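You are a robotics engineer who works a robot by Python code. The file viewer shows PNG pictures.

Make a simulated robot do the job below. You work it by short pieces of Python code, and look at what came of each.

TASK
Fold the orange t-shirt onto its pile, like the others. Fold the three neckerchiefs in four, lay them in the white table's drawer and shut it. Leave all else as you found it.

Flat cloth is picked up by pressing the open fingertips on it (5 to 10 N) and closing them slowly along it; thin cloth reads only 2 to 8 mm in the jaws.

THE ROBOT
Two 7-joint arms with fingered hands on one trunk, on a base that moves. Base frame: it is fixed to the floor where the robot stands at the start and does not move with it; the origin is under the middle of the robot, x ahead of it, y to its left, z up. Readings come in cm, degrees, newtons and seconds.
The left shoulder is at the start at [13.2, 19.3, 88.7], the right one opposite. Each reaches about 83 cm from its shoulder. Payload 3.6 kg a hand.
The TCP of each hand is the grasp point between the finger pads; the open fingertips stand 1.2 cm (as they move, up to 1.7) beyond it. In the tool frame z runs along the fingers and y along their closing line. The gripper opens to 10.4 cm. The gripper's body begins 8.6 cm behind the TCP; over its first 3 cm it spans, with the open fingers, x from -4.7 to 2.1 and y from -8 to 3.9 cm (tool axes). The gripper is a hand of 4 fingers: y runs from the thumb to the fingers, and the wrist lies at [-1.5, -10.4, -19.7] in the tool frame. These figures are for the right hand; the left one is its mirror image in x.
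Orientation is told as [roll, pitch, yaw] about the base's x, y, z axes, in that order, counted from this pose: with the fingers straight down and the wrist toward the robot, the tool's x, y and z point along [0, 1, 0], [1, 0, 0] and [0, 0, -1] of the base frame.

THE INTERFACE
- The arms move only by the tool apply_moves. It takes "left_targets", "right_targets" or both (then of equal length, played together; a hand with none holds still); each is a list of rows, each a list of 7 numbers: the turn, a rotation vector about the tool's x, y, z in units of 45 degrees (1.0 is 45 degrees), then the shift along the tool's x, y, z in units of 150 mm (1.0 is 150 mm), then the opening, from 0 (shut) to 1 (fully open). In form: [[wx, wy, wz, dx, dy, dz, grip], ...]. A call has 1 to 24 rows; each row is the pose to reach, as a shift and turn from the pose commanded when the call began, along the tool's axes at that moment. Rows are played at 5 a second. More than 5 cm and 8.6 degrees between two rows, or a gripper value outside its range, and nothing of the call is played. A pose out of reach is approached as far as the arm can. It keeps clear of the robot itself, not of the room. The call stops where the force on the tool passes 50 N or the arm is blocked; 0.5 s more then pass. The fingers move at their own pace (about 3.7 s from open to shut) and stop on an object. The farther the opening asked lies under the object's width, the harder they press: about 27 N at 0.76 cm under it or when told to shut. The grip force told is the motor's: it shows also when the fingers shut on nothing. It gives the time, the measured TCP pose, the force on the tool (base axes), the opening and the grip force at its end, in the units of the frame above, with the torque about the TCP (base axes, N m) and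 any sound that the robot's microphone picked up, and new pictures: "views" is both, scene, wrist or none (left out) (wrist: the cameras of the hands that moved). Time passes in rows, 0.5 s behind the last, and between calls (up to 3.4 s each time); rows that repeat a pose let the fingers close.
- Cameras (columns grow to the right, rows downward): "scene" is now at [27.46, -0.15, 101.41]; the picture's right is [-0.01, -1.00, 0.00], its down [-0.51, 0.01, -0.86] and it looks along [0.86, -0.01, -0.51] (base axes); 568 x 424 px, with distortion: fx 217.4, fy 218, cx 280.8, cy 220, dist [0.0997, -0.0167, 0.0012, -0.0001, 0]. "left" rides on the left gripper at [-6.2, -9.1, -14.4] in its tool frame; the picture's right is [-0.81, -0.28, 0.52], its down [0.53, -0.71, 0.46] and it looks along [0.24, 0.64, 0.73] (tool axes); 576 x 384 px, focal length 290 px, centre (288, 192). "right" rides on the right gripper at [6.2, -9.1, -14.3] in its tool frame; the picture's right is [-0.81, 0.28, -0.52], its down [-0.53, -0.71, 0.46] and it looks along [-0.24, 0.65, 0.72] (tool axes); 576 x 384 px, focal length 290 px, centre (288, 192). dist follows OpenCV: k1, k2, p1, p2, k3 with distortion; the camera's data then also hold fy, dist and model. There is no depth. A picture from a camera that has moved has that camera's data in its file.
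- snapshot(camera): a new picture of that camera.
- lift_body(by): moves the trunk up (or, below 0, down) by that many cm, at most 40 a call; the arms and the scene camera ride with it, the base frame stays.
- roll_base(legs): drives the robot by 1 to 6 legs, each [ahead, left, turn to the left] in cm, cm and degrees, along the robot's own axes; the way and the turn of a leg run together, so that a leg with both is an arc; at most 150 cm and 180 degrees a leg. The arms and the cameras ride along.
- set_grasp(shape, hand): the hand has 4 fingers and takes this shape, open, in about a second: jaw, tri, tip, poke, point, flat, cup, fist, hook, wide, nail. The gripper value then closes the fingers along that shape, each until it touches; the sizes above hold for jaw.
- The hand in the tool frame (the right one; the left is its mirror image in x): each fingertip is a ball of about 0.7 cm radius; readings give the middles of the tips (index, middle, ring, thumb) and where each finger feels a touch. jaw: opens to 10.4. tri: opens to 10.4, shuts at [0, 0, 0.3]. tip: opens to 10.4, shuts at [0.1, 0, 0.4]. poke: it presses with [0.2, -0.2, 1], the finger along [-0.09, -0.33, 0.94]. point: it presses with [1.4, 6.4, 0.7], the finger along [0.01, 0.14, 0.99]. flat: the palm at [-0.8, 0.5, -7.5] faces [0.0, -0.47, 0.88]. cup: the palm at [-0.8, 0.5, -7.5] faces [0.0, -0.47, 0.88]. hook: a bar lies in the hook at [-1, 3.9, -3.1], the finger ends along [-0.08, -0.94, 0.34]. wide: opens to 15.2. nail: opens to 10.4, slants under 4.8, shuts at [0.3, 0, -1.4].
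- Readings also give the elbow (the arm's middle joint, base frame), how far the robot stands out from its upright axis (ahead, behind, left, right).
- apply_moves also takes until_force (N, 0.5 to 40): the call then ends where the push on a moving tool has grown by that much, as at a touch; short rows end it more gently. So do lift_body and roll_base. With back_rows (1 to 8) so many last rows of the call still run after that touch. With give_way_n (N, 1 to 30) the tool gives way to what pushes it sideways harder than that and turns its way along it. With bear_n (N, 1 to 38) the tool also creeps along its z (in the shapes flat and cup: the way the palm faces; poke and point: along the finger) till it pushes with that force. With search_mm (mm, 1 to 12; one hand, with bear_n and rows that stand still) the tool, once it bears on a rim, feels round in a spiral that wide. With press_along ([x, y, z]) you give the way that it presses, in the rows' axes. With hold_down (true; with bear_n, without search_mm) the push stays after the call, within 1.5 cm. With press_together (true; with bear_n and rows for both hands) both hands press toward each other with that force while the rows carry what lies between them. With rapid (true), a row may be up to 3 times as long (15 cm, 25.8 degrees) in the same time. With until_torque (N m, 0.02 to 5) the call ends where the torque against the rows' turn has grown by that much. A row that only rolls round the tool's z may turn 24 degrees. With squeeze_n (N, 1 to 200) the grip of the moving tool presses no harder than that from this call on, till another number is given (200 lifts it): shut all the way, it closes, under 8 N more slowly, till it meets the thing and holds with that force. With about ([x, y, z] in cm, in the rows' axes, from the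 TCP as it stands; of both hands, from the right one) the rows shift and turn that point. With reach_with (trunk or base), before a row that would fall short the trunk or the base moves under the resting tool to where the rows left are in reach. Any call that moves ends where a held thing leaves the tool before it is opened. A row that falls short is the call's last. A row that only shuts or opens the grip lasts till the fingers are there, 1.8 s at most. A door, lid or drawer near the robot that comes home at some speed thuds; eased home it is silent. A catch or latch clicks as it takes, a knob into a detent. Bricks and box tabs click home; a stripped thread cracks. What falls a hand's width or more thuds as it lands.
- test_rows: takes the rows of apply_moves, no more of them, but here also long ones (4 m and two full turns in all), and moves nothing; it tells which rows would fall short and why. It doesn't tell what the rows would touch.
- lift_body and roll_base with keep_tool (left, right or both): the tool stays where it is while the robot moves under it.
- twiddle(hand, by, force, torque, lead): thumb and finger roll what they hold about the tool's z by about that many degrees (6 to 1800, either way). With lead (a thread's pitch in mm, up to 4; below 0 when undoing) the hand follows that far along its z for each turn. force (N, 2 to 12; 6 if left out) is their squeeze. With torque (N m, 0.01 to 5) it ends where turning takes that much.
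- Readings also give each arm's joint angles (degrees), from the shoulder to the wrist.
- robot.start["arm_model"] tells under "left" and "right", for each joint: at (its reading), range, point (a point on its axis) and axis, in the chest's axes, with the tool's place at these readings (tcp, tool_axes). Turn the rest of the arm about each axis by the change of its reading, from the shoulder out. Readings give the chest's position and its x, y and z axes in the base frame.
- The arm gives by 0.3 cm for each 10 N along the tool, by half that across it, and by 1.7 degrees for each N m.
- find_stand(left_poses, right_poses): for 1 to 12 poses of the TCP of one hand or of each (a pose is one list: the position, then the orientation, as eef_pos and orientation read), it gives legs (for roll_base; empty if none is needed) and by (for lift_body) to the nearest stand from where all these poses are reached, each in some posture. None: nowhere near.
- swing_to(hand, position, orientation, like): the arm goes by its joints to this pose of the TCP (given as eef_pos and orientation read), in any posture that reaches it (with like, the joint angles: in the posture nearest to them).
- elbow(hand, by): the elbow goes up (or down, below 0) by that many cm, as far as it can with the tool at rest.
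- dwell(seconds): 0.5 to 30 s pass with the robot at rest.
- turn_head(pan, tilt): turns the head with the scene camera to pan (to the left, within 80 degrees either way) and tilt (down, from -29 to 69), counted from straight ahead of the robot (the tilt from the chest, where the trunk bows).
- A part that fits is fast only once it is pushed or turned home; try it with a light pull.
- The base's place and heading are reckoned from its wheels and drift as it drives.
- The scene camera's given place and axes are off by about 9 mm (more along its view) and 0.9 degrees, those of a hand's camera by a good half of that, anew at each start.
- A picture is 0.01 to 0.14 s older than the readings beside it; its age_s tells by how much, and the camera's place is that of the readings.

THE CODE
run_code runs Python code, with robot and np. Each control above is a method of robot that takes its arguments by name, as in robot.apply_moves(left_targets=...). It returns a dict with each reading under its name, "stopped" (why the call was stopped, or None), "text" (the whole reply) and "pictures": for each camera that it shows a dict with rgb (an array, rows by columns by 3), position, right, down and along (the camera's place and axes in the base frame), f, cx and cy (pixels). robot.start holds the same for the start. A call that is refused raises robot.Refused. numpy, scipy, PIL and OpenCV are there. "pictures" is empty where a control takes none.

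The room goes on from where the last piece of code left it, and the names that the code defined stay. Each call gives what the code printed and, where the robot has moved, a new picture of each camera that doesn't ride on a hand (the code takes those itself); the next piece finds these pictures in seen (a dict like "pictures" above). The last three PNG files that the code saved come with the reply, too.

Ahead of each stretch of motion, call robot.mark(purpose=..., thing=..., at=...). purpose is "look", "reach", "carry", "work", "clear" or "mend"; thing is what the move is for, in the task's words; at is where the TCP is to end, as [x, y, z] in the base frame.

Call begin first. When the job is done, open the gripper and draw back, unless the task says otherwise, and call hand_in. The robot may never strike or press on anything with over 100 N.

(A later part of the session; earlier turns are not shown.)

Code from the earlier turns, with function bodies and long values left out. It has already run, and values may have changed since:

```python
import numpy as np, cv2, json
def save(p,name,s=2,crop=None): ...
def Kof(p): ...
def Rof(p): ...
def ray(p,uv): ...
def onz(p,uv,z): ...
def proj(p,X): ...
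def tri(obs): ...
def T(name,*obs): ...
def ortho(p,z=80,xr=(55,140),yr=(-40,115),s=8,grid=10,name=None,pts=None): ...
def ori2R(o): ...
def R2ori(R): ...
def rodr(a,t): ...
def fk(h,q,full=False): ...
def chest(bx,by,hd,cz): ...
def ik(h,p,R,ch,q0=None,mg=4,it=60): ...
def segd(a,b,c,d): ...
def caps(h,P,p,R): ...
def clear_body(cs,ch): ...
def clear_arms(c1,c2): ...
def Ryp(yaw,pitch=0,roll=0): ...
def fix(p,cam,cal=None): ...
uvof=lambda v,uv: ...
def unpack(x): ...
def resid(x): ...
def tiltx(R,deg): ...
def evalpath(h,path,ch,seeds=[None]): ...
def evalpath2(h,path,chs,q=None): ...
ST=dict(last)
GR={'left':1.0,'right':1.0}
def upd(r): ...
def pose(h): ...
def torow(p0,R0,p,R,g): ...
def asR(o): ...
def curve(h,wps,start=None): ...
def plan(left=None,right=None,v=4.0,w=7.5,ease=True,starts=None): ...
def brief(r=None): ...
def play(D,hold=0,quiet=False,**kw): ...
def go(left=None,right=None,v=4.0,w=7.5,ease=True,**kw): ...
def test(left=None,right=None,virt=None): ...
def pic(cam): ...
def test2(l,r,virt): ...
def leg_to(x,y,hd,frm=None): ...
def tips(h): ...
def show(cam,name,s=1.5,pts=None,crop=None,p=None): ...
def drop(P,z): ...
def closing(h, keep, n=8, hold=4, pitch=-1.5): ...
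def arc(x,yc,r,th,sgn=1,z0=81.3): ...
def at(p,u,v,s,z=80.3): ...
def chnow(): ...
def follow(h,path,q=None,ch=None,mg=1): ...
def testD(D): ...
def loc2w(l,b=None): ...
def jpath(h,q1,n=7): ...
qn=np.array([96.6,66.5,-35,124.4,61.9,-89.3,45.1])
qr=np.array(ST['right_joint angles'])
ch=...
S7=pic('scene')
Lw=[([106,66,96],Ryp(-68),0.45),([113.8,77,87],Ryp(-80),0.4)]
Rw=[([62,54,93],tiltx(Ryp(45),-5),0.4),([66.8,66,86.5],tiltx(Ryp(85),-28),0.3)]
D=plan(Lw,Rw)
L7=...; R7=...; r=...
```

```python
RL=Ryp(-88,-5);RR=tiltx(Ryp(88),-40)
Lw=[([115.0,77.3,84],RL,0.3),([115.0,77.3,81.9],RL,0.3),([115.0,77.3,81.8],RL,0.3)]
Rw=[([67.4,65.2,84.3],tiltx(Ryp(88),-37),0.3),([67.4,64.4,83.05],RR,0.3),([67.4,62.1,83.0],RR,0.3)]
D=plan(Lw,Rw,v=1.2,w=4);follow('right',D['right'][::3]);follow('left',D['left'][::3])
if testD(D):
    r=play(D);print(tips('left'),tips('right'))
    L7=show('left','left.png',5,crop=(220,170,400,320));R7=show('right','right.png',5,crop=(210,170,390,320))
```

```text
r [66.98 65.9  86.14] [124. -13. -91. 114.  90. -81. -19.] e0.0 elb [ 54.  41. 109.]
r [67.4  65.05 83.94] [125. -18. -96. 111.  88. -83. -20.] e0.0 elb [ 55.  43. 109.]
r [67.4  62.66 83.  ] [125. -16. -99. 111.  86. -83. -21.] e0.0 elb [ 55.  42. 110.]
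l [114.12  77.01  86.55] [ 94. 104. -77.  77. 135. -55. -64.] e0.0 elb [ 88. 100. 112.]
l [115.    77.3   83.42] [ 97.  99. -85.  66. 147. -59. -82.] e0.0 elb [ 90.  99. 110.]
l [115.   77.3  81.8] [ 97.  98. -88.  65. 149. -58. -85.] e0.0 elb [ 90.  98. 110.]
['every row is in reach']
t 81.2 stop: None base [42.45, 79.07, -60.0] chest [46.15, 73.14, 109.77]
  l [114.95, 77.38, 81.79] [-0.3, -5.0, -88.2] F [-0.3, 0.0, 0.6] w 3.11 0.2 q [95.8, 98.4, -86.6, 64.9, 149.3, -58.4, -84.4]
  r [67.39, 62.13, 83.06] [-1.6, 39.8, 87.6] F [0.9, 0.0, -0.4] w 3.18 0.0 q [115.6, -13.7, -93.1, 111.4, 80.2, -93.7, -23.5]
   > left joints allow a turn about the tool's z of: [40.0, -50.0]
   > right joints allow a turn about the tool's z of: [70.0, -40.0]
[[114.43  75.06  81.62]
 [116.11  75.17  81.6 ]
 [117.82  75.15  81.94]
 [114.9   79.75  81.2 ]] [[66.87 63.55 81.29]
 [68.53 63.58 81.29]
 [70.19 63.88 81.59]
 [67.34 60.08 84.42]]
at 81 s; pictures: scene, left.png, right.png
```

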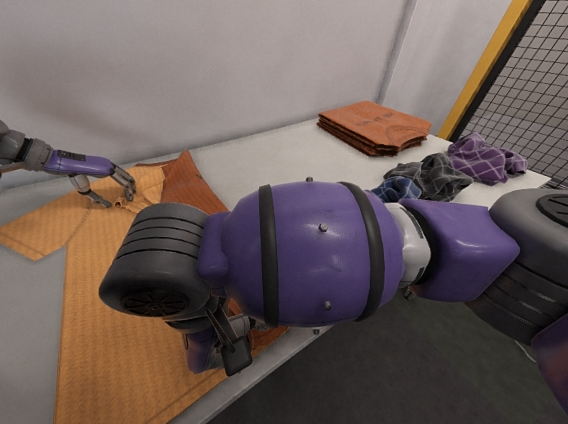

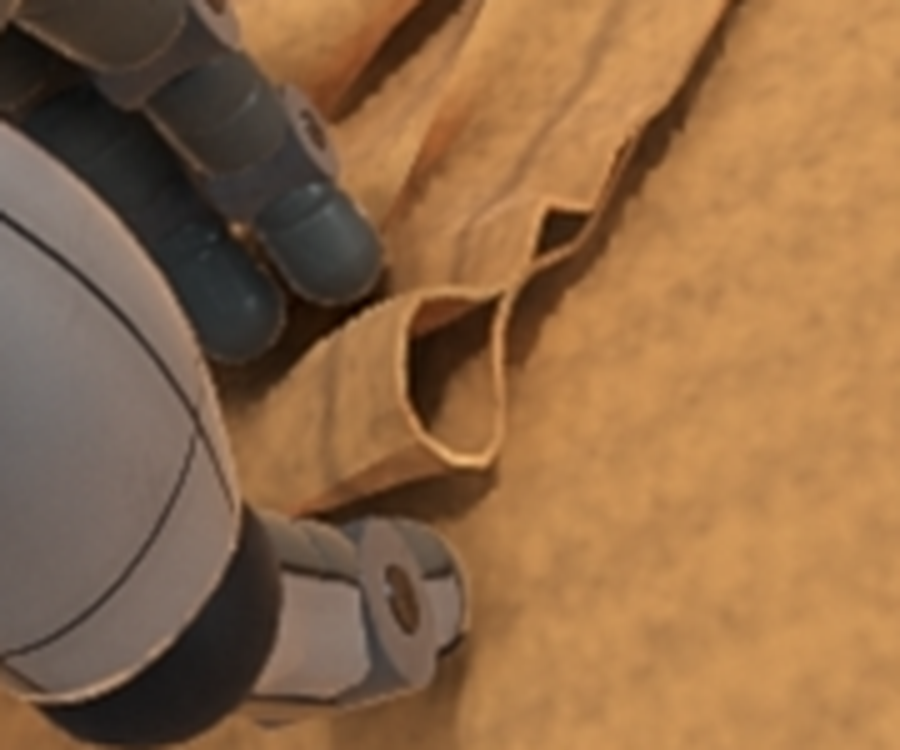

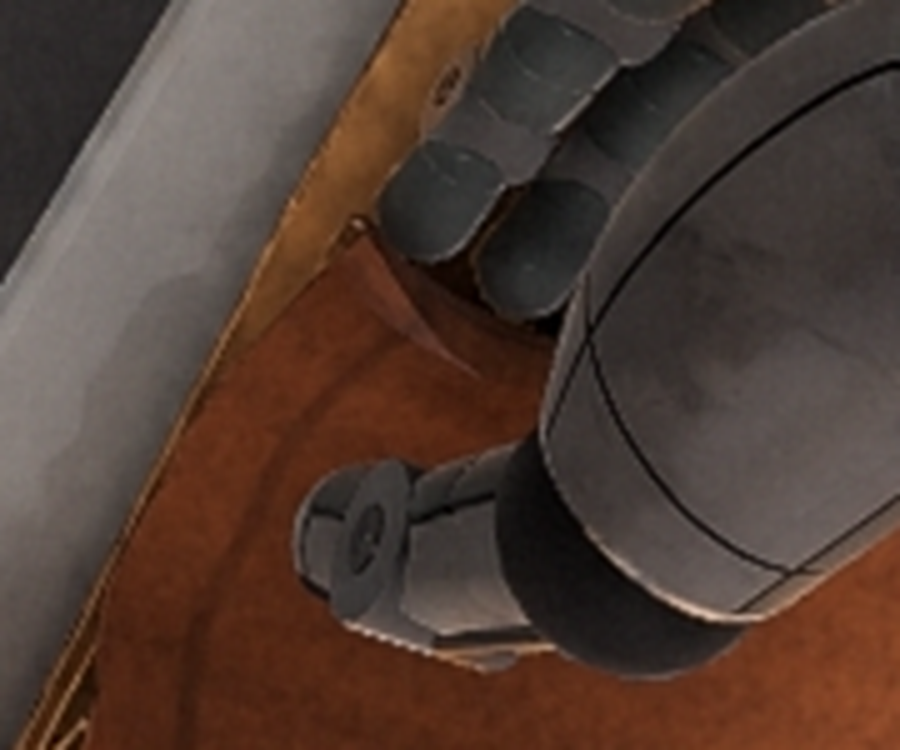

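```python
def bytip(fc,R,g,side=1):
    # TCP such that the finger row (side=1) or the thumb (side=-1) has its centre at fc
    return np.array(fc,float)-R@np.array([0,side*(g*10.4/2+0.72),0.4 if side>0 else 0.3])
fcR=np.array([67.4,63.4,81.25]);pL,RL=pose('left');fcL=pL+RL@np.array([0,0.3*5.2+.72,0.4])
gs=[0.33,0.36,0.36,0.36,0.3,0.24,0.18,0.12,0.06,0,0,0,0,0];ts=[34,27,20,13,10,10,10,10,10,10,10,10,10,10]
D={'right':[(bytip(fcR,tiltx(Ryp(88),-t),g),tiltx(Ryp(88),-t),g) for g,t in zip(gs,ts)],
   'left':[(bytip(fcL+[0,0,-0.1],RL,min(g,.3)),RL,min(g,.3)) for g in gs]}
r=play(D,squeeze_n=15);print(r['left_fingertips'],r['right_fingertips'])
L7=show('left','left.png',5,crop=(220,170,400,320));R7=show('right','right.png',5,crop=(210,170,390,320))
```

```text
t 84.7 stop: None base [42.45, 79.06, -60.0] chest [46.14, 73.13, 109.77]
  l [115.04, 75.79, 81.8] [-0.3, -5.0, -88.3] F [-0.4, 0.1, 0.6] w 0.64 14.7 q [95.8, 97.0, -85.2, 65.4, 147.4, -57.5, -82.1]
  r [67.37, 62.69, 81.71] [-0.6, 10.4, 88.1] F [0.8, -0.4, 0.2] w 0.0 15.1 q [103.0, 1.8, -84.1, 110.5, 89.8, -81.4, -42.0]
   > left_mean force: [-0.28, -0.02, 0.48]
   > right_mean force: [0.62, -0.09, 0.16]
   > left joints allow a turn about the tool's z of: [40.0, -40.0]
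   > right joints allow a turn about the tool's z of: [110.0, -80.0]
[[-0.61, 1.16, 0.41], [1.15, 0.98, 0.34], [2.71, 0.63, 0.01], [-0.24, -0.33, -0.05]] [[0.76, 0.17, 0.41], [-1.0, 0.23, 0.57], [-2.85, 0.0, 0.1], [-0.12, -0.89, 0.43]]
at 85 s; pictures: scene, left.png, right.png
```

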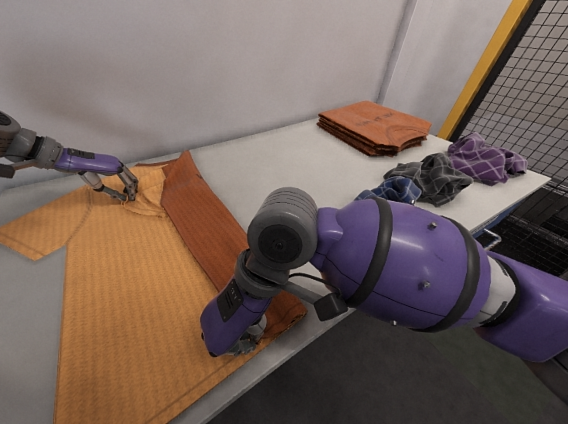

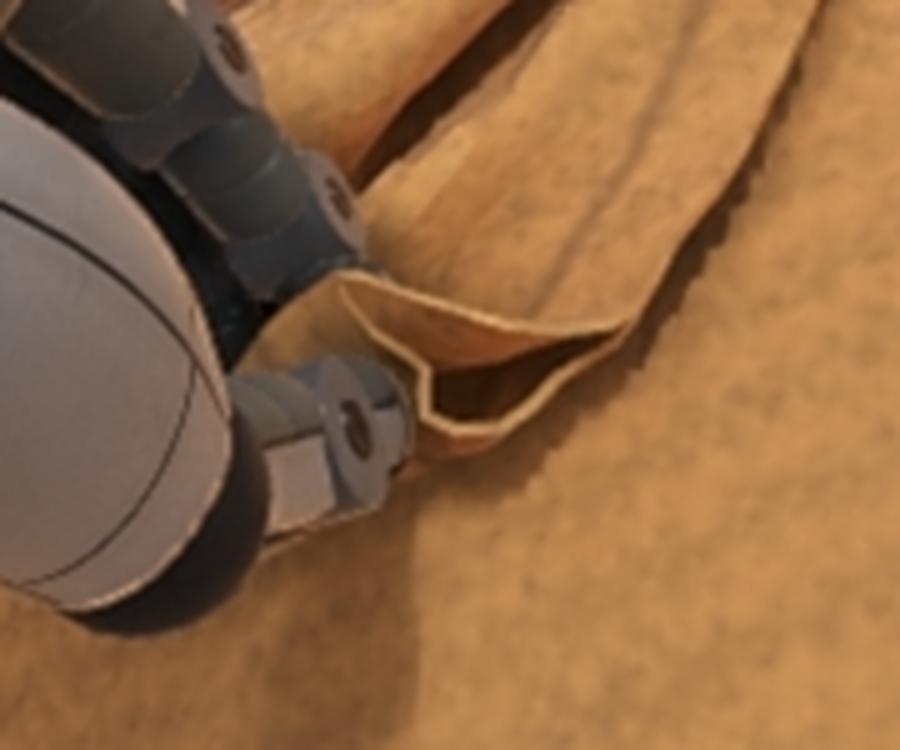

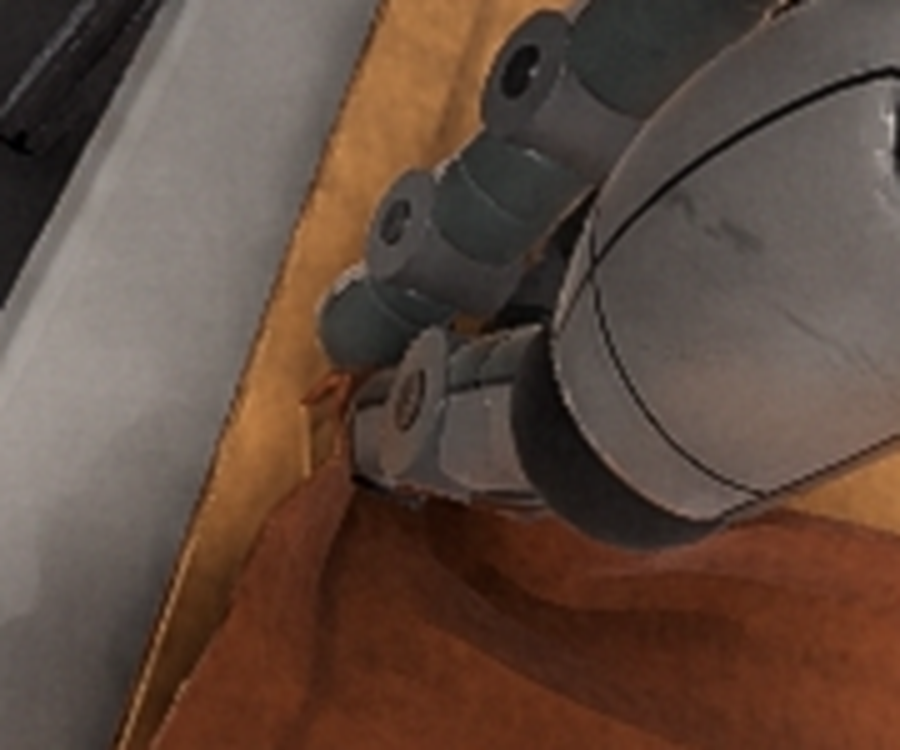

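```python
r=go([([115,75.3,85],RL,0)],[([67.4,62.2,84.2],None,0)],v=1.0);print(r['left_fingertips'],r['right_fingertips'])
R7=show('right','right.png',5,crop=(210,170,390,320))
```

```text
t 87.1 stop: None base [42.45, 79.07, -60.0] chest [46.14, 73.13, 109.77]
  l [114.95, 75.28, 85.03] [-0.2, -5.0, -88.3] F [-0.3, 0.0, 0.2] w 0.45 14.9 q [96.6, 98.7, -79.7, 67.7, 141.9, -60.3, -76.1]
  r [67.37, 62.25, 84.19] [-0.5, 10.4, 88.1] F [0.5, 0.1, -0.5] w 0.0 14.8 q [105.2, 1.7, -81.2, 111.0, 92.7, -83.5, -41.1]
   > left joints allow a turn about the tool's z of: [50.0, -40.0]
   > right joints allow a turn about the tool's z of: [120.0, -80.0]
[[-0.68, 1.1, 0.36], [1.12, 0.67, 0.18], [2.77, 0.48, -0.03], [-0.22, -0.27, 0.11]] [[0.73, 0.11, 0.35], [-1.2, 0.21, 0.46], [-2.85, 0.0, 0.1], [-0.11, -0.75, 0.3]]
at 87 s; pictures: scene, right.png
```

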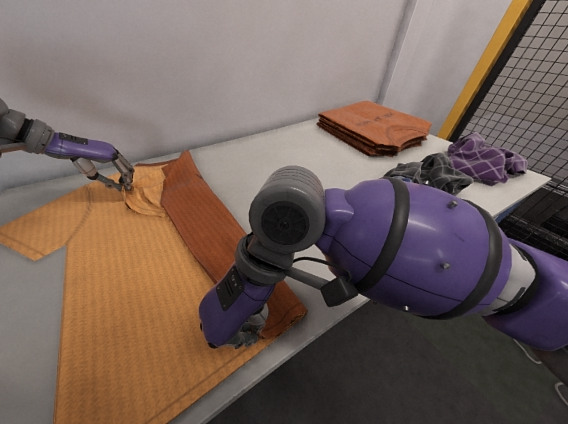

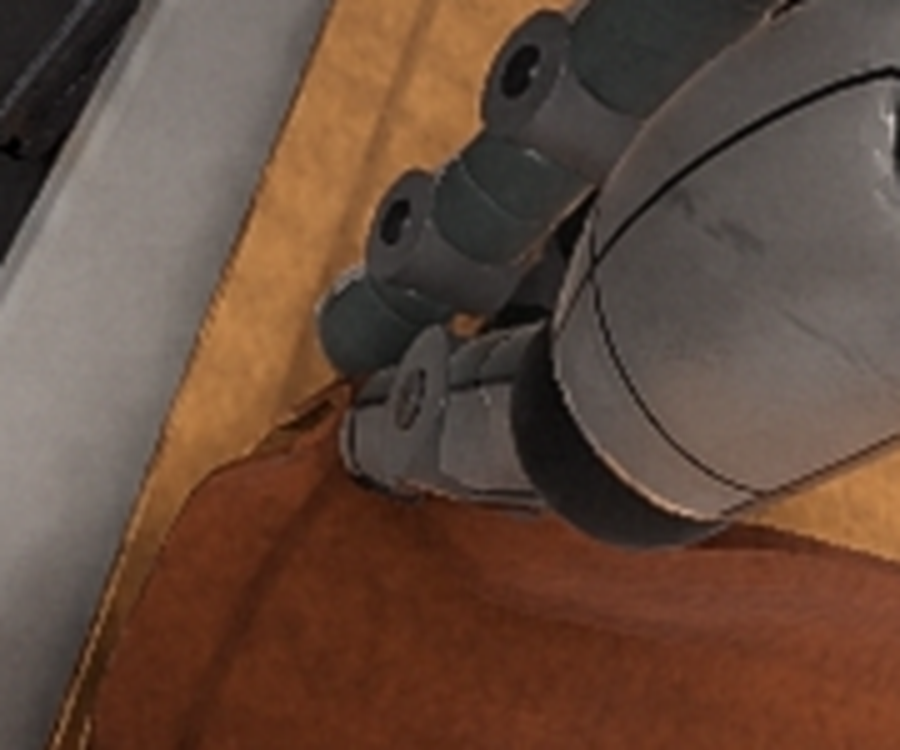

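```python
S7=show('scene','a.png',9,tips('right'),crop=(200,280,320,370));print(ST['text'])
```

```text
t: 87.1
left_eef_pos: [114.95, 75.28, 85.03]
left_orientation: [-0.2, -5.0, -88.3]
left_force: [-0.3, 0.0, 0.2]
left_ft_torque: [0.03, -0.04, 0.01]
left_width: 0.45
left_finger_force: 14.9
left_shape: jaw
left_fingertips: [[-0.68, 1.1, 0.36], [1.12, 0.67, 0.18], [2.77, 0.48, -0.03], [-0.22, -0.27, 0.11]]
left_joint angles: [96.6, 98.7, -79.7, 67.7, 141.9, -60.3, -76.1]
left_elbow: [90.0, 98.2, 110.0]
right_eef_pos: [67.37, 62.25, 84.19]
right_orientation: [-0.5, 10.4, 88.1]
right_force: [0.5, 0.1, -0.5]
right_ft_torque: [-0.01, 0.08, 0.01]
right_width: 0.0
right_finger_force: 14.8
right_shape: jaw
right_fingertips: [[0.73, 0.11, 0.35], [-1.2, 0.21, 0.46], [-2.85, 0.0, 0.1], [-0.11, -0.75, 0.3]]
right_joint angles: [105.2, 1.7, -81.2, 111.0, 92.7, -83.5, -41.1]
right_elbow: [46.9, 37.2, 99.3]
left joints allow a turn about the tool's z of: [50.0, -40.0]
right joints allow a turn about the tool's z of: [120.0, -80.0]
trunk travel left (down, up): [-31.8, 21.8]
robot x, y, heading: [42.45, 79.07, -60.0]
stands out: [46.0, 28.0, 74.0, 26.0]
chest position: [46.14, 73.13, 109.77]
chest axes: [[0.4175, -0.7231, -0.5503], [0.866, 0.5, 0.0], [0.2751, -0.4765, 0.835]]
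head pan, tilt: [29.9, 45.1]
at 87 s; pictures: a.png
```

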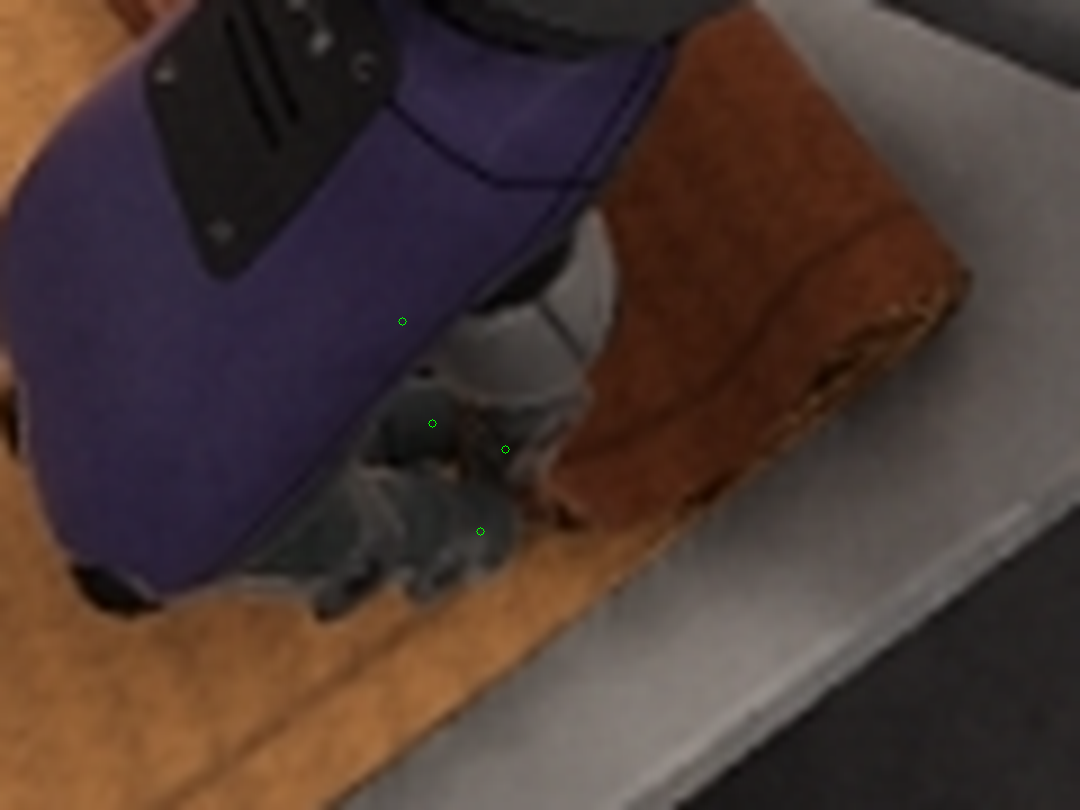

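```python
T('corner',(R7,279.5,247.5,1),(S7,259.9,337.2,1));print(tips('right'))
Lw=[([115,68,94],Ryp(-82,-3)),([115,56,102],Ryp(-75,0))]
Rw=[([67.2,58,89.5],tiltx(Ryp(88),-6)),([67,52,94],tiltx(Ryp(88),0))]
D=plan(Lw,Rw,v=2.5);follow('left',D['left'][::3])
if testD(D):
    r=play(D);print(r['left_fingertips'],r['right_fingertips'])
    L7=show('left','left.png',1.5);S7=show('scene','a.png',2.2);R7=show('right','right.png',1.5)
```

```text
corner [66.43 61.32 83.89] [0.18 0.18]
[[66.64 62.32 83.82]
 [68.58 62.34 83.71]
 [70.22 62.14 84.12]
 [67.46 61.46 84.03]]
l [114.96  74.65  86.03] [ 97.  99. -78.  69. 139. -61. -73.] e0.0 elb [ 90.  98. 110.]
l [114.99  70.32  91.67] [ 98.  97. -65.  73. 124. -64. -54.] e0.0 elb [ 91.  97. 110.]
l [115.    65.08  96.46] [102.  88. -54.  73. 108. -72. -37.] e0.0 elb [ 92.  94. 109.]
l [115.    59.17 100.39] [110.  76. -49.  69.  93. -81. -26.] e0.0 elb [ 94.  88. 108.]
['every row is in reach']
t 90.0 stop: None base [42.45, 79.07, -60.0] chest [46.14, 73.16, 109.82]
  l [115.04, 56.06, 101.97] [0.0, -0.1, -74.8] F [-0.2, 0.3, 0.1] w 0.45 14.5 q [118.7, 70.7, -54.8, 64.9, 89.1, -82.6, -22.2]
  r [67.07, 51.94, 93.98] [0.2, -0.2, 88.0] F [0.7, 0.2, -0.7] w 0.0 14.9 q [110.1, 11.3, -65.4, 98.8, 113.1, -95.0, -56.9]
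   > left joints allow a turn about the tool's z of: [30.0, -140.0]
   > right joints allow a turn about the tool's z of: [230.0, -120.0]
[[-0.76, 0.96, 0.49], [1.12, 0.67, 0.18], [2.77, 0.48, -0.03], [-0.22, -0.27, 0.11]] [[0.73, 0.11, 0.35], [-1.2, 0.21, 0.46], [-2.85, 0.0, 0.1], [-0.11, -0.75, 0.3]]
at 91 s; pictures: scene, left.png, a.png, right.png
```

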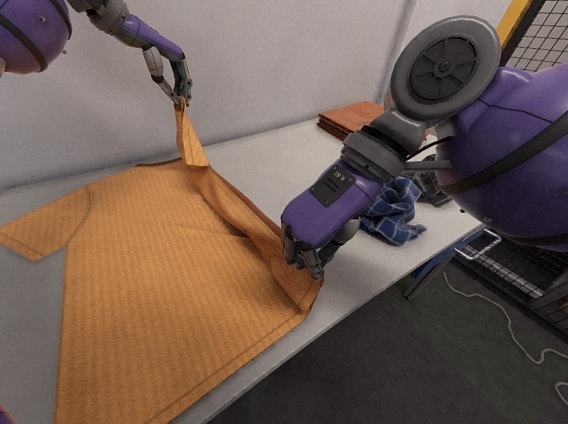

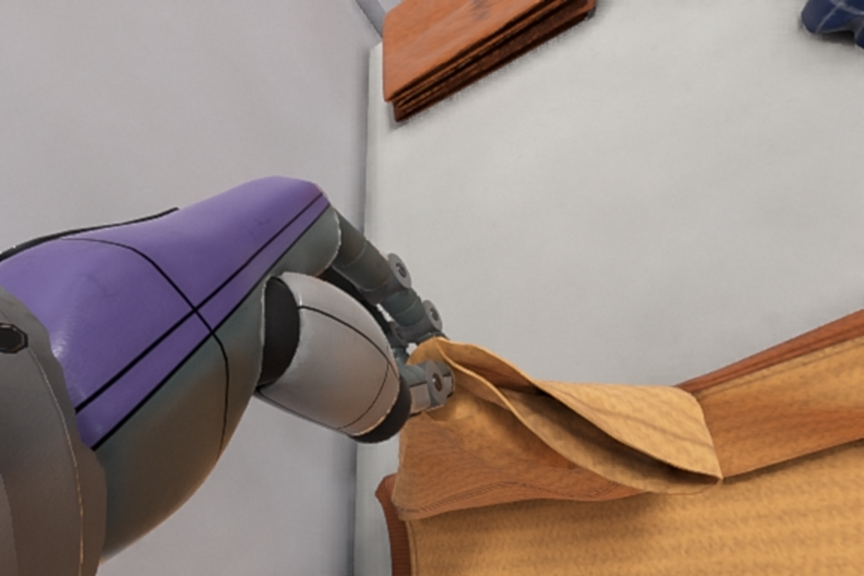

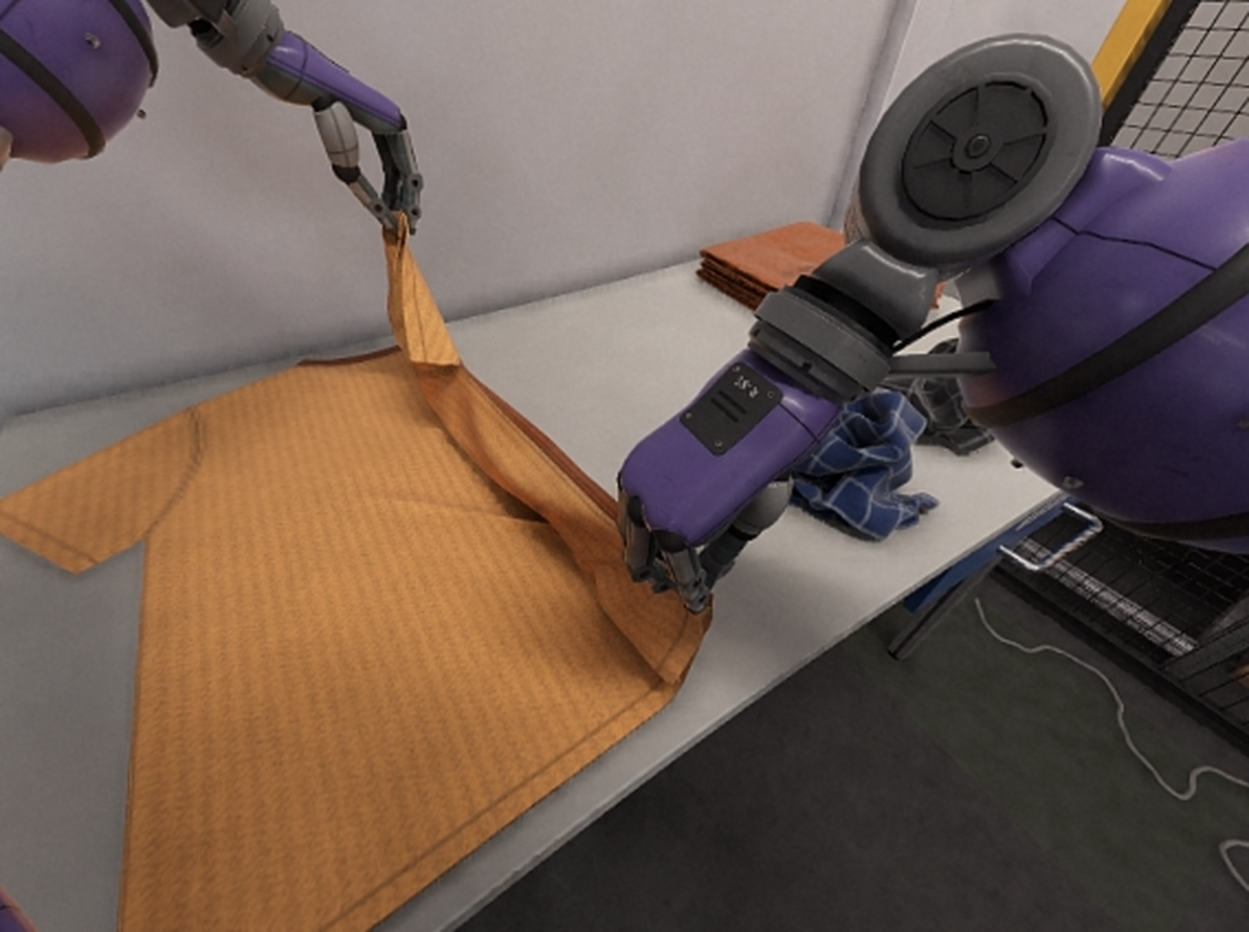

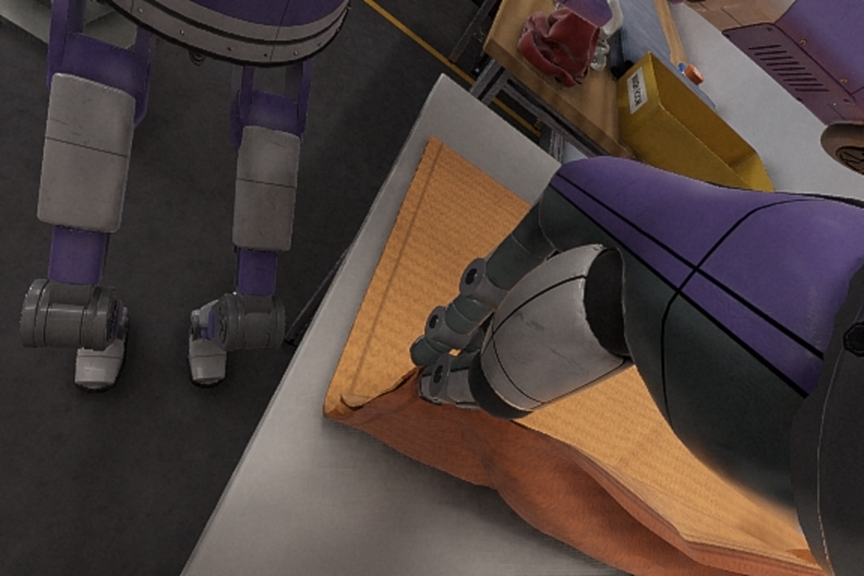

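```python
Lw=[([116,48,103],Ryp(-66)),([116.5,39,102],Ryp(-58))]
Rw=[([66.4,46,93],Ryp(84)),([66.2,40,89.5],Ryp(80))]
D=plan(Lw,Rw,v=2.5);follow('left',D['left'][::3])
if testD(D):
    r=play(D);print(r['left_fingertips'],r['right_fingertips'])
    L7=show('left','left.png',1.5);S7=show('scene','a.png',2.2);ortho(S7,80.4,xr=(58,138),yr=(30,110),s=10,grid=5,name='b.png')
```

```text
l [115.21  54.87 102.24] [120.  69. -55.  63.  87. -83. -21.] e0.0 elb [ 95.  84. 110.]
l [116.03  47.56 103.  ] [125.  56. -58.  52.  77. -80. -13.] e0.0 elb [ 95.  77. 111.]
l [116.47  40.21 102.26] [130.  39. -61.  30.  70. -74. -12.] e0.0 elb [ 92.  68. 113.]
['every row is in reach']
t 92.7 stop: None base [42.45, 79.07, -60.0] chest [46.13, 73.16, 109.87]
  l [116.46, 38.94, 101.98] [-0.2, -0.1, -58.2] F [-0.1, 0.4, -0.1] w 0.45 14.5 q [131.0, 34.8, -59.2, 22.4, 68.0, -72.7, -13.9]
  r [66.13, 40.01, 89.45] [-0.2, -0.1, 79.8] F [0.5, 0.6, -0.7] w 0.0 15.1 q [107.0, 19.8, -64.9, 85.2, 109.2, -98.1, -72.3]
   > left joints allow a turn about the tool's z of: [0.0, -50.0]
   > right joints allow a turn about the tool's z of: [260.0, -110.0]
[[-0.76, 0.96, 0.49], [1.12, 0.67, 0.18], [2.77, 0.48, -0.03], [-0.22, -0.2, 0.1]] [[0.73, 0.11, 0.35], [-1.2, 0.21, 0.46], [-2.85, 0.0, 0.1], [-0.2, -0.8, 0.23]]
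at 93 s; pictures: scene, left.png, a.png, b.png
```

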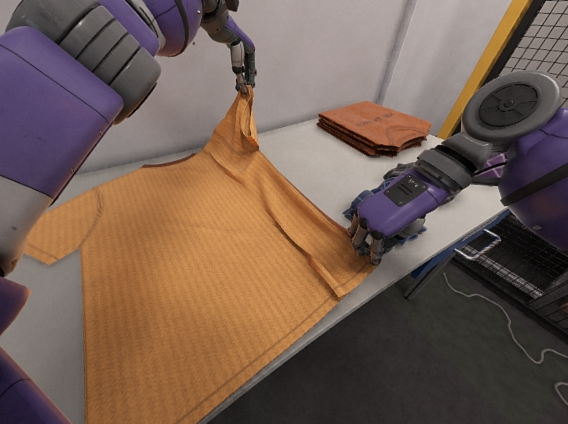

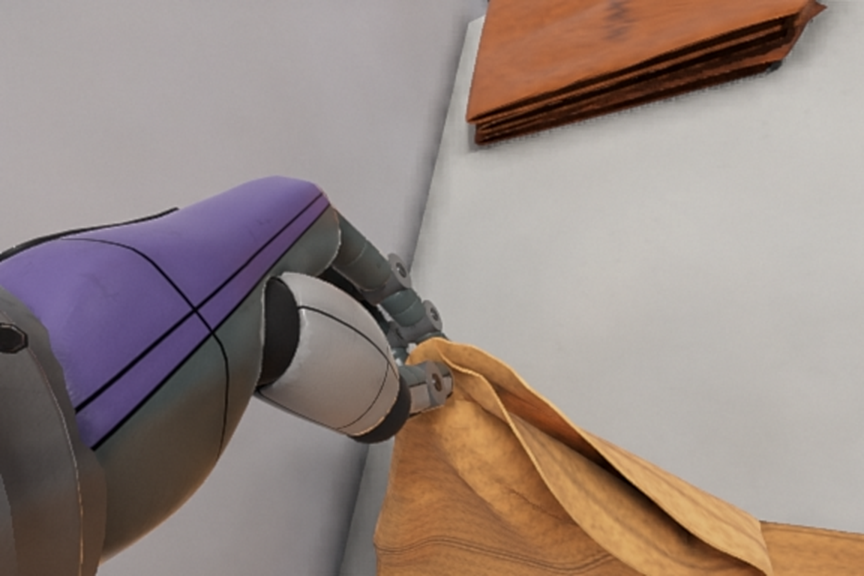

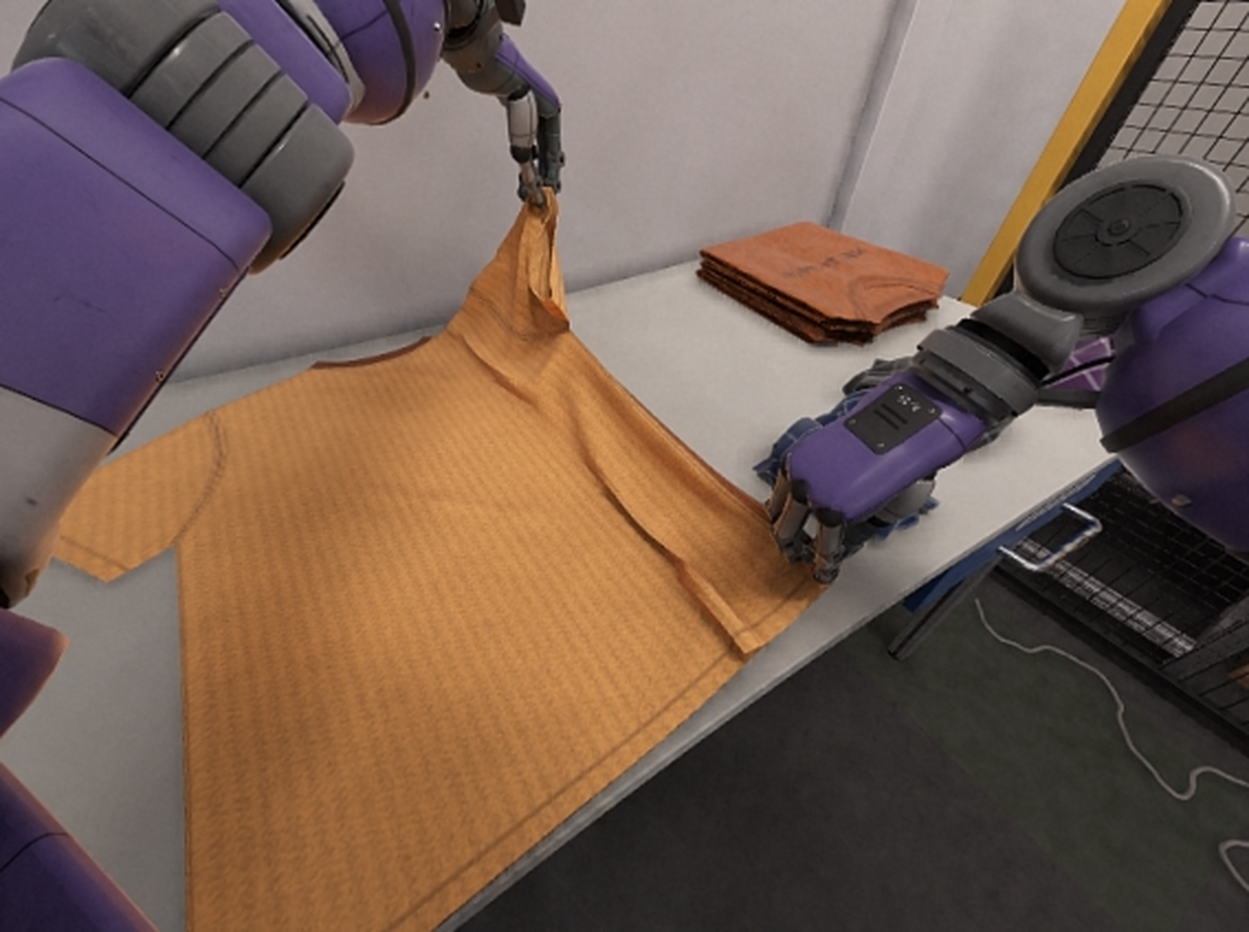

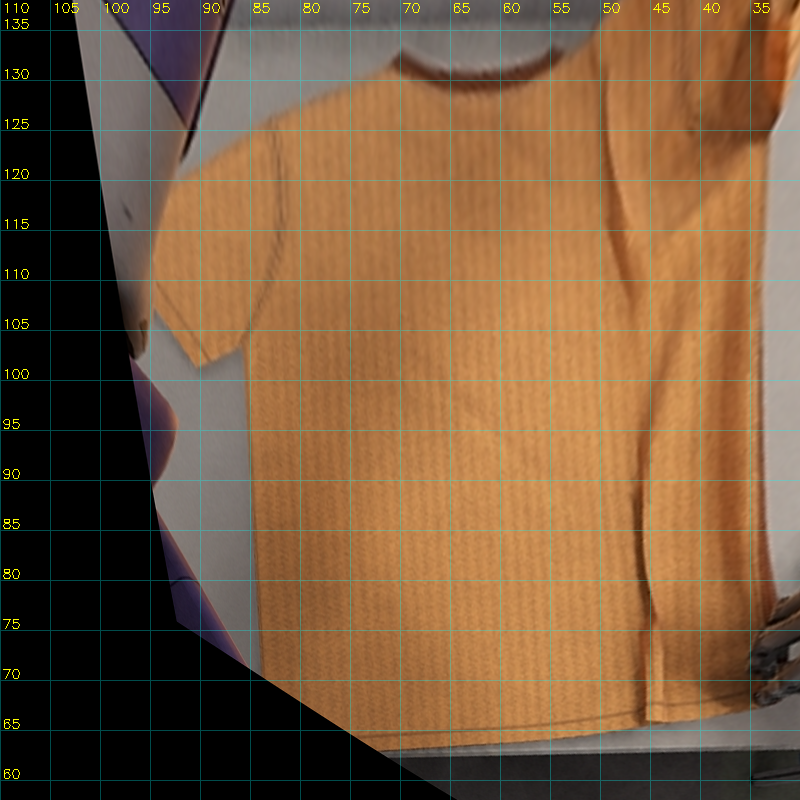

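```python
robot.mark(purpose='work',thing='orange t-shirt: fold right side over',at=[116.3,69,83])
Lw=[([116.5,48.5,101.3],Ryp(-66,-3)),([116.4,60.5,96],Ryp(-75,-8)),([116.3,66.5,88.5],Ryp(-80,-12)),([116.3,69,83],Ryp(-84,-15))]
Rw=[([66.2,45.2,89.2],tiltx(Ryp(84),-8)),([66.2,50,87.2],tiltx(Ryp(86),-18)),([66.2,52.5,84.6],tiltx(Ryp(88),-25)),([66.2,53.5,82.8],tiltx(Ryp(88),-30))]
D=plan(Lw,Rw,v=2.8);follow('left',D['left'][::4])
if testD(D):
    r=play(D);print(r['left_fingertips'],r['right_fingertips'])
    L7=show('left','left.png',1.5);S7=pic('scene');R7=show('right','right.png',1.5);ortho(S7,80.8,xr=(58,138),yr=(30,110),s=10,grid=5,name='b.png')
```

```text
l [116.47  40.32 101.96] [128.  40. -58.  33.  69. -74. -11.] e0.0 elb [ 92.  69. 112.]
l [116.49  51.24 100.72] [115.  65. -51.  63.  82. -75. -15.] e0.0 elb [ 95.  82. 108.]
l [116.39  60.95  95.65] [ 95.  86. -49.  73. 107. -62. -32.] e0.0 elb [ 93.  93. 108.]
l [116.3   67.41  86.81] [ 82.  95. -64.  71. 145. -48. -69.] e0.0 elb [ 91.  96. 110.]
['every row is in reach']
t 96.8 stop: None base [42.45, 79.07, -60.0] chest [46.11, 73.16, 109.91]
  l [116.3, 69.19, 83.12] [0.3, -14.5, -84.0] F [-1.1, -0.1, 0.6] w 0.43 15.0 q [83.6, 93.6, -73.4, 66.6, 157.7, -48.6, -83.6]
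  r [66.16, 53.47, 82.8] [-1.2, 30.2, 87.7] F [1.0, -0.3, -0.2] w 0.0 14.9 q [109.1, 5.4, -85.1, 113.1, 82.0, -93.0, -41.7]
   > left joints allow a turn about the tool's z of: [40.0, -40.0]
   > right joints allow a turn about the tool's z of: [100.0, -80.0]
[[-0.76, 0.96, 0.49], [1.12, 0.67, 0.18], [2.77, 0.48, -0.03], [-0.22, -0.2, 0.1]] [[0.73, 0.11, 0.35], [-1.29, 0.33, 0.47], [-2.85, 0.0, 0.1], [-0.2, -0.8, 0.23]]
at 97 s; pictures: scene, left.png, right.png, b.png
```

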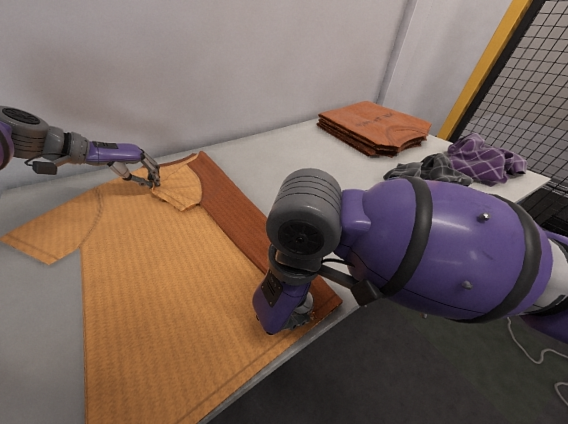

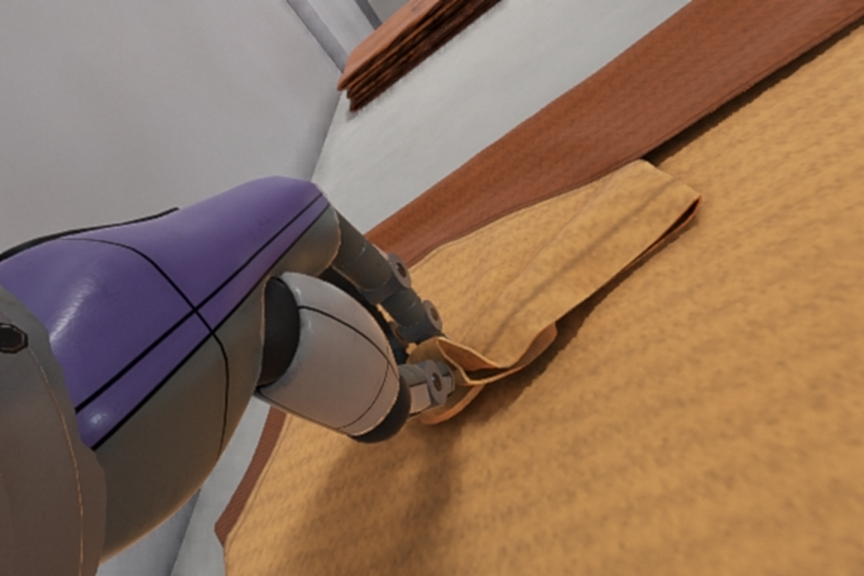

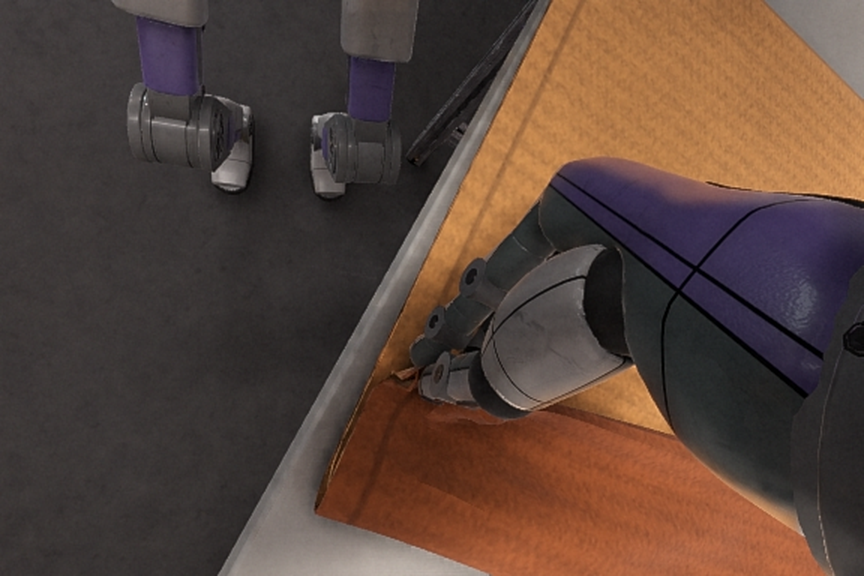

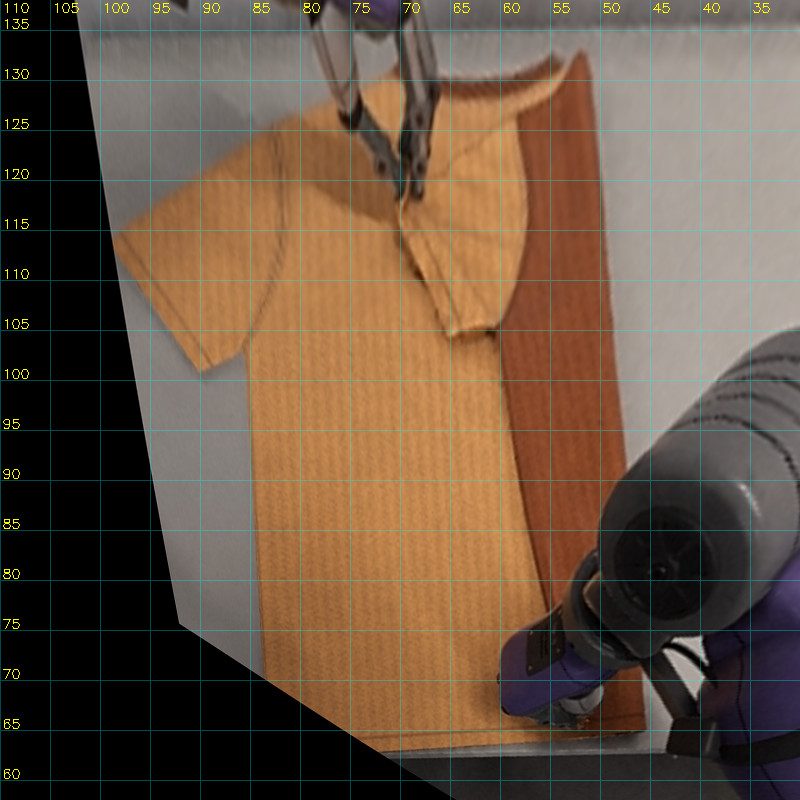

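```python
robot.mark(purpose='clear',thing='orange t-shirt: let go of the right flap',at=[100,58,100])
pL,RL=pose('left');pR,RR=pose('right')
D={'left':[(pL+[0,y,z],RL,g) for y,z,g in [(0,0,.1),(0.1,0.1,.2),(0.3,0.4,.25),(0.8,1.5,.3)]],'right':[(pR+[0,y,z],RR,g) for y,z,g in [(0,0,.1),(0.1,0.2,.2),(0.3,0.6,.25),(0.8,1.7,.3)]]}
GR['left']=GR['right']=0.3
D2=plan([([115,70,90],Ryp(-78,-12),.3),([96,56,101],Ryp(-85,-15),.3)],[([66,54,89],tiltx(Ryp(75),-18),.3),([50,28,100],Ryp(-40,-15),.3)],starts={h:D[h][-1][:2] for h in D})
for h in D: D[h]+=D2[h]
follow('left',D['left'][::5]);follow('right',D['right'][::5])
if testD(D):
    r=play(D);S7=pic('scene');ortho(S7,80.8,xr=(58,138),yr=(30,110),s=10,grid=5,name='b.png')
```

```text
l [116.3   69.19  83.12] [ 84.  94. -73.  67. 158. -49. -84.] e0.0 elb [ 91.  96. 109.]
l [115.59  70.    88.24] [ 85. 100. -68.  75. 148. -48. -70.] e0.0 elb [ 90.  98. 111.]
l [111.94  69.1   94.3 ] [ 84. 108. -61.  88. 142. -47. -56.] e0.0 elb [ 88. 101. 115.]
l [106.79  65.59  98.42] [ 82. 112. -53. 100. 137. -44. -45.] e0.0 elb [ 86. 101. 117.]
l [100.03  59.73 100.69] [ 73. 113. -39. 114. 128. -37. -27.] e0.0 elb [ 87. 100. 118.]
r [66.16 53.47 82.8 ] [109.   5. -85. 113.  82. -93. -42.] e0.0 elb [ 45.  36. 101.]
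r [66.09 54.16 87.48] [110.   8. -77. 115.  88. -92. -36.] e0.0 elb [ 44.  35. 102.]
r [64.7  51.87 93.14] [110.  21. -65. 128.  85. -85.  -8.] e0.0 elb [ 37.  32. 103.]
r [60.65 45.29 97.28] [108.  39. -55. 139.  77. -83.  19.] e0.0 elb [ 27.  31. 104.]
r [54.12 34.69 99.67] [101.  62. -44. 141.  71. -78.  35.] e0.0 elb [ 15.  35. 104.]
['every row is in reach']
t 102.5 stop: None base [42.45, 79.07, -60.0] chest [46.15, 73.13, 109.79]
  l [96.06, 55.98, 101.06] [-0.5, -15.1, -84.6] F [-0.5, 0.2, 0.7] w 3.0 0.0 q [67.9, 109.9, -29.6, 119.7, 116.0, -35.9, -10.4]
  r [50.07, 27.89, 100.01] [-0.1, -14.7, -39.8] F [0.4, 0.2, -0.6] w 2.97 0.0 q [96.2, 71.7, -41.2, 136.5, 66.7, -72.4, 41.9]
   > left joints allow a turn about the tool's z of: [170.0, -20.0]
   > right joints allow a turn about the tool's z of: [120.0, -210.0]
at 102 s; pictures: scene, b.png
```

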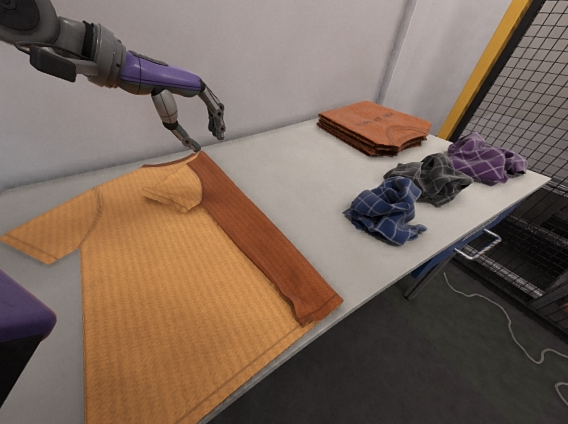

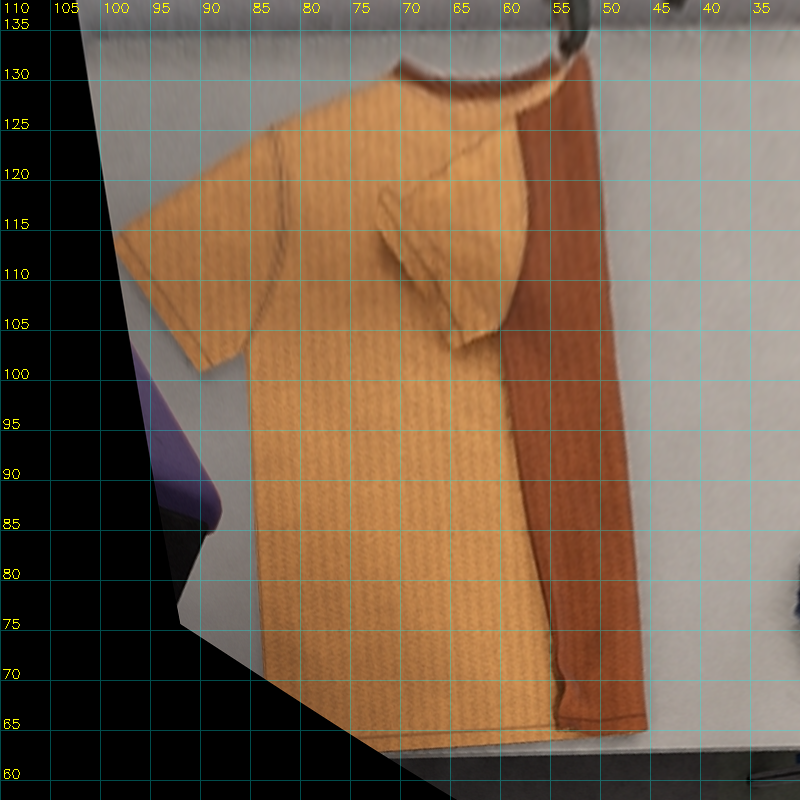

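```python
ql=np.array([106,60,-55,130,85,-72,15.]);qr=np.array(ST['right_joint angles'])
for b in [(41.5,49,60),(41.5,46,60),(40.5,46,65)]:
    ch=chest(*b,109.8);print(b)
    follow('left',[([62,78,95],Ryp(-20)),([65,81.3,81.3],Ryp(-87)),([65,72.5,88],tiltx(Ryp(-87),25)),([65.3,64,83.5],tiltx(Ryp(-87),55))],ql,ch)
    follow('right',[([105,85,95],Ryp(65)),([114,96,81.3],Ryp(75)),([115,76,99],tiltx(Ryp(82),15)),([116,63,92],tiltx(Ryp(86),28)),([116,56.5,84],tiltx(Ryp(90),35))],qr,ch)
```

```text
(41.5, 49, 60)
l [62 78 95] [110.  33. -63. 132.  84. -76.  17.] e0.0 elb [ 30.  97. 104.]
l [65.  81.3 81.3] [100.  18. -74.  92. 104. -90. -74.] e0.0 elb [37. 94. 97.]
l [65.  72.5 88. ] [115.   5. -80. 114.  92. -92. -39.] e0.0 elb [ 45.  93. 104.]
l [65.3 64.  83.5] [ 105.  -22.  -94.  112.   67. -114.  -17.] e0.9 elb [ 55.  81. 100.]
r [105  85  95] [103.  58. -47.  82.  67. -77.  12.] e0.0 elb [ 93.  49. 104.]
r [114.   96.   81.3] [108.  31. -55.  22.  78. -51. -33.] e3.0 elb [ 88.  64. 103.]
r [115  76  99] [102.  69. -41.  60. 100. -70. -37.] e0.0 elb [ 93.  44. 106.]
r [116  63  92] [ 67.  92. -45.  61. 163. -57. -83.] e0.0 elb [ 91.  33. 109.]
r [116.   56.5  84. ] [  27.   78.   -2.   43.  163.  -74. -101.] e0.0 elb [ 90.  33. 102.]
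(41.5, 46, 60)
l [62 78 95] [109.  36. -62. 128.  87. -76.  10.] e0.0 elb [ 28.  94. 104.]
l [65.  81.3 81.3] [101.  18. -72.  87. 105. -93. -79.] e0.0 elb [37. 91. 98.]
l [65.  72.5 88. ] [114.   8. -78. 112.  93. -93. -44.] e0.0 elb [ 43.  90. 104.]
l [65.3 64.  83.5] [ 119.  -21.  -98.  111.   76. -102.  -16.] e0.0 elb [ 55.  80. 106.]
r [105  85  95] [106.  53. -49.  76.  65. -77.  11.] e0.0 elb [ 93.  49. 104.]
r [114.   96.   81.3] [109.  26. -54.  18.  76. -49. -33.] e4.6 elb [ 87.  63. 103.]
r [115  76  99] [105.  63. -41.  56.  96. -71. -37.] e0.0 elb [ 94.  44. 106.]
r [116  63  92] [ 59.  86. -29.  61. 151. -56. -76.] e0.0 elb [ 91.  31. 107.]
r [116.   56.5  84. ] [ 34.  78.  -9.  46. 163. -69. -99.] e0.0 elb [ 90.  31. 102.]
(40.5, 46, 65)
l [62 78 95] [111.  27. -64. 122.  86. -76.   7.] e0.0 elb [ 28.  93. 104.]
l [65.  81.3 81.3] [103.   9. -74.  79. 104. -94. -83.] e0.0 elb [37. 89. 98.]
l [65.  72.5 88. ] [115.   1. -80. 105.  93. -93. -48.] e0.0 elb [ 42.  89. 105.]
l [65.3 64.  83.5] [ 103.  -22.  -92.  108.   63. -114.  -27.] e0.9 elb [51. 79. 99.]
r [105  85  95] [102.  61. -46.  78.  67. -76.  10.] e0.0 elb [ 92.  50. 104.]
r [114.   96.   81.3] [108.  33. -50.  18.  75. -51. -35.] e4.2 elb [ 86.  64. 103.]
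r [115  76  99] [101.  69. -35.  55.  97. -72. -39.] e0.0 elb [ 93.  45. 106.]
r [116  63  92] [104.  93. -82.  57. 163. -58. -83.] e0.0 elb [ 90.  33. 109.]
r [116.   56.5  84. ] [ 169.  104. -146.   53.  163.  -64.  -99.] e1.6 elb [ 88.  30. 103.]
at 102 s; pictures: none, as the robot has not moved
```

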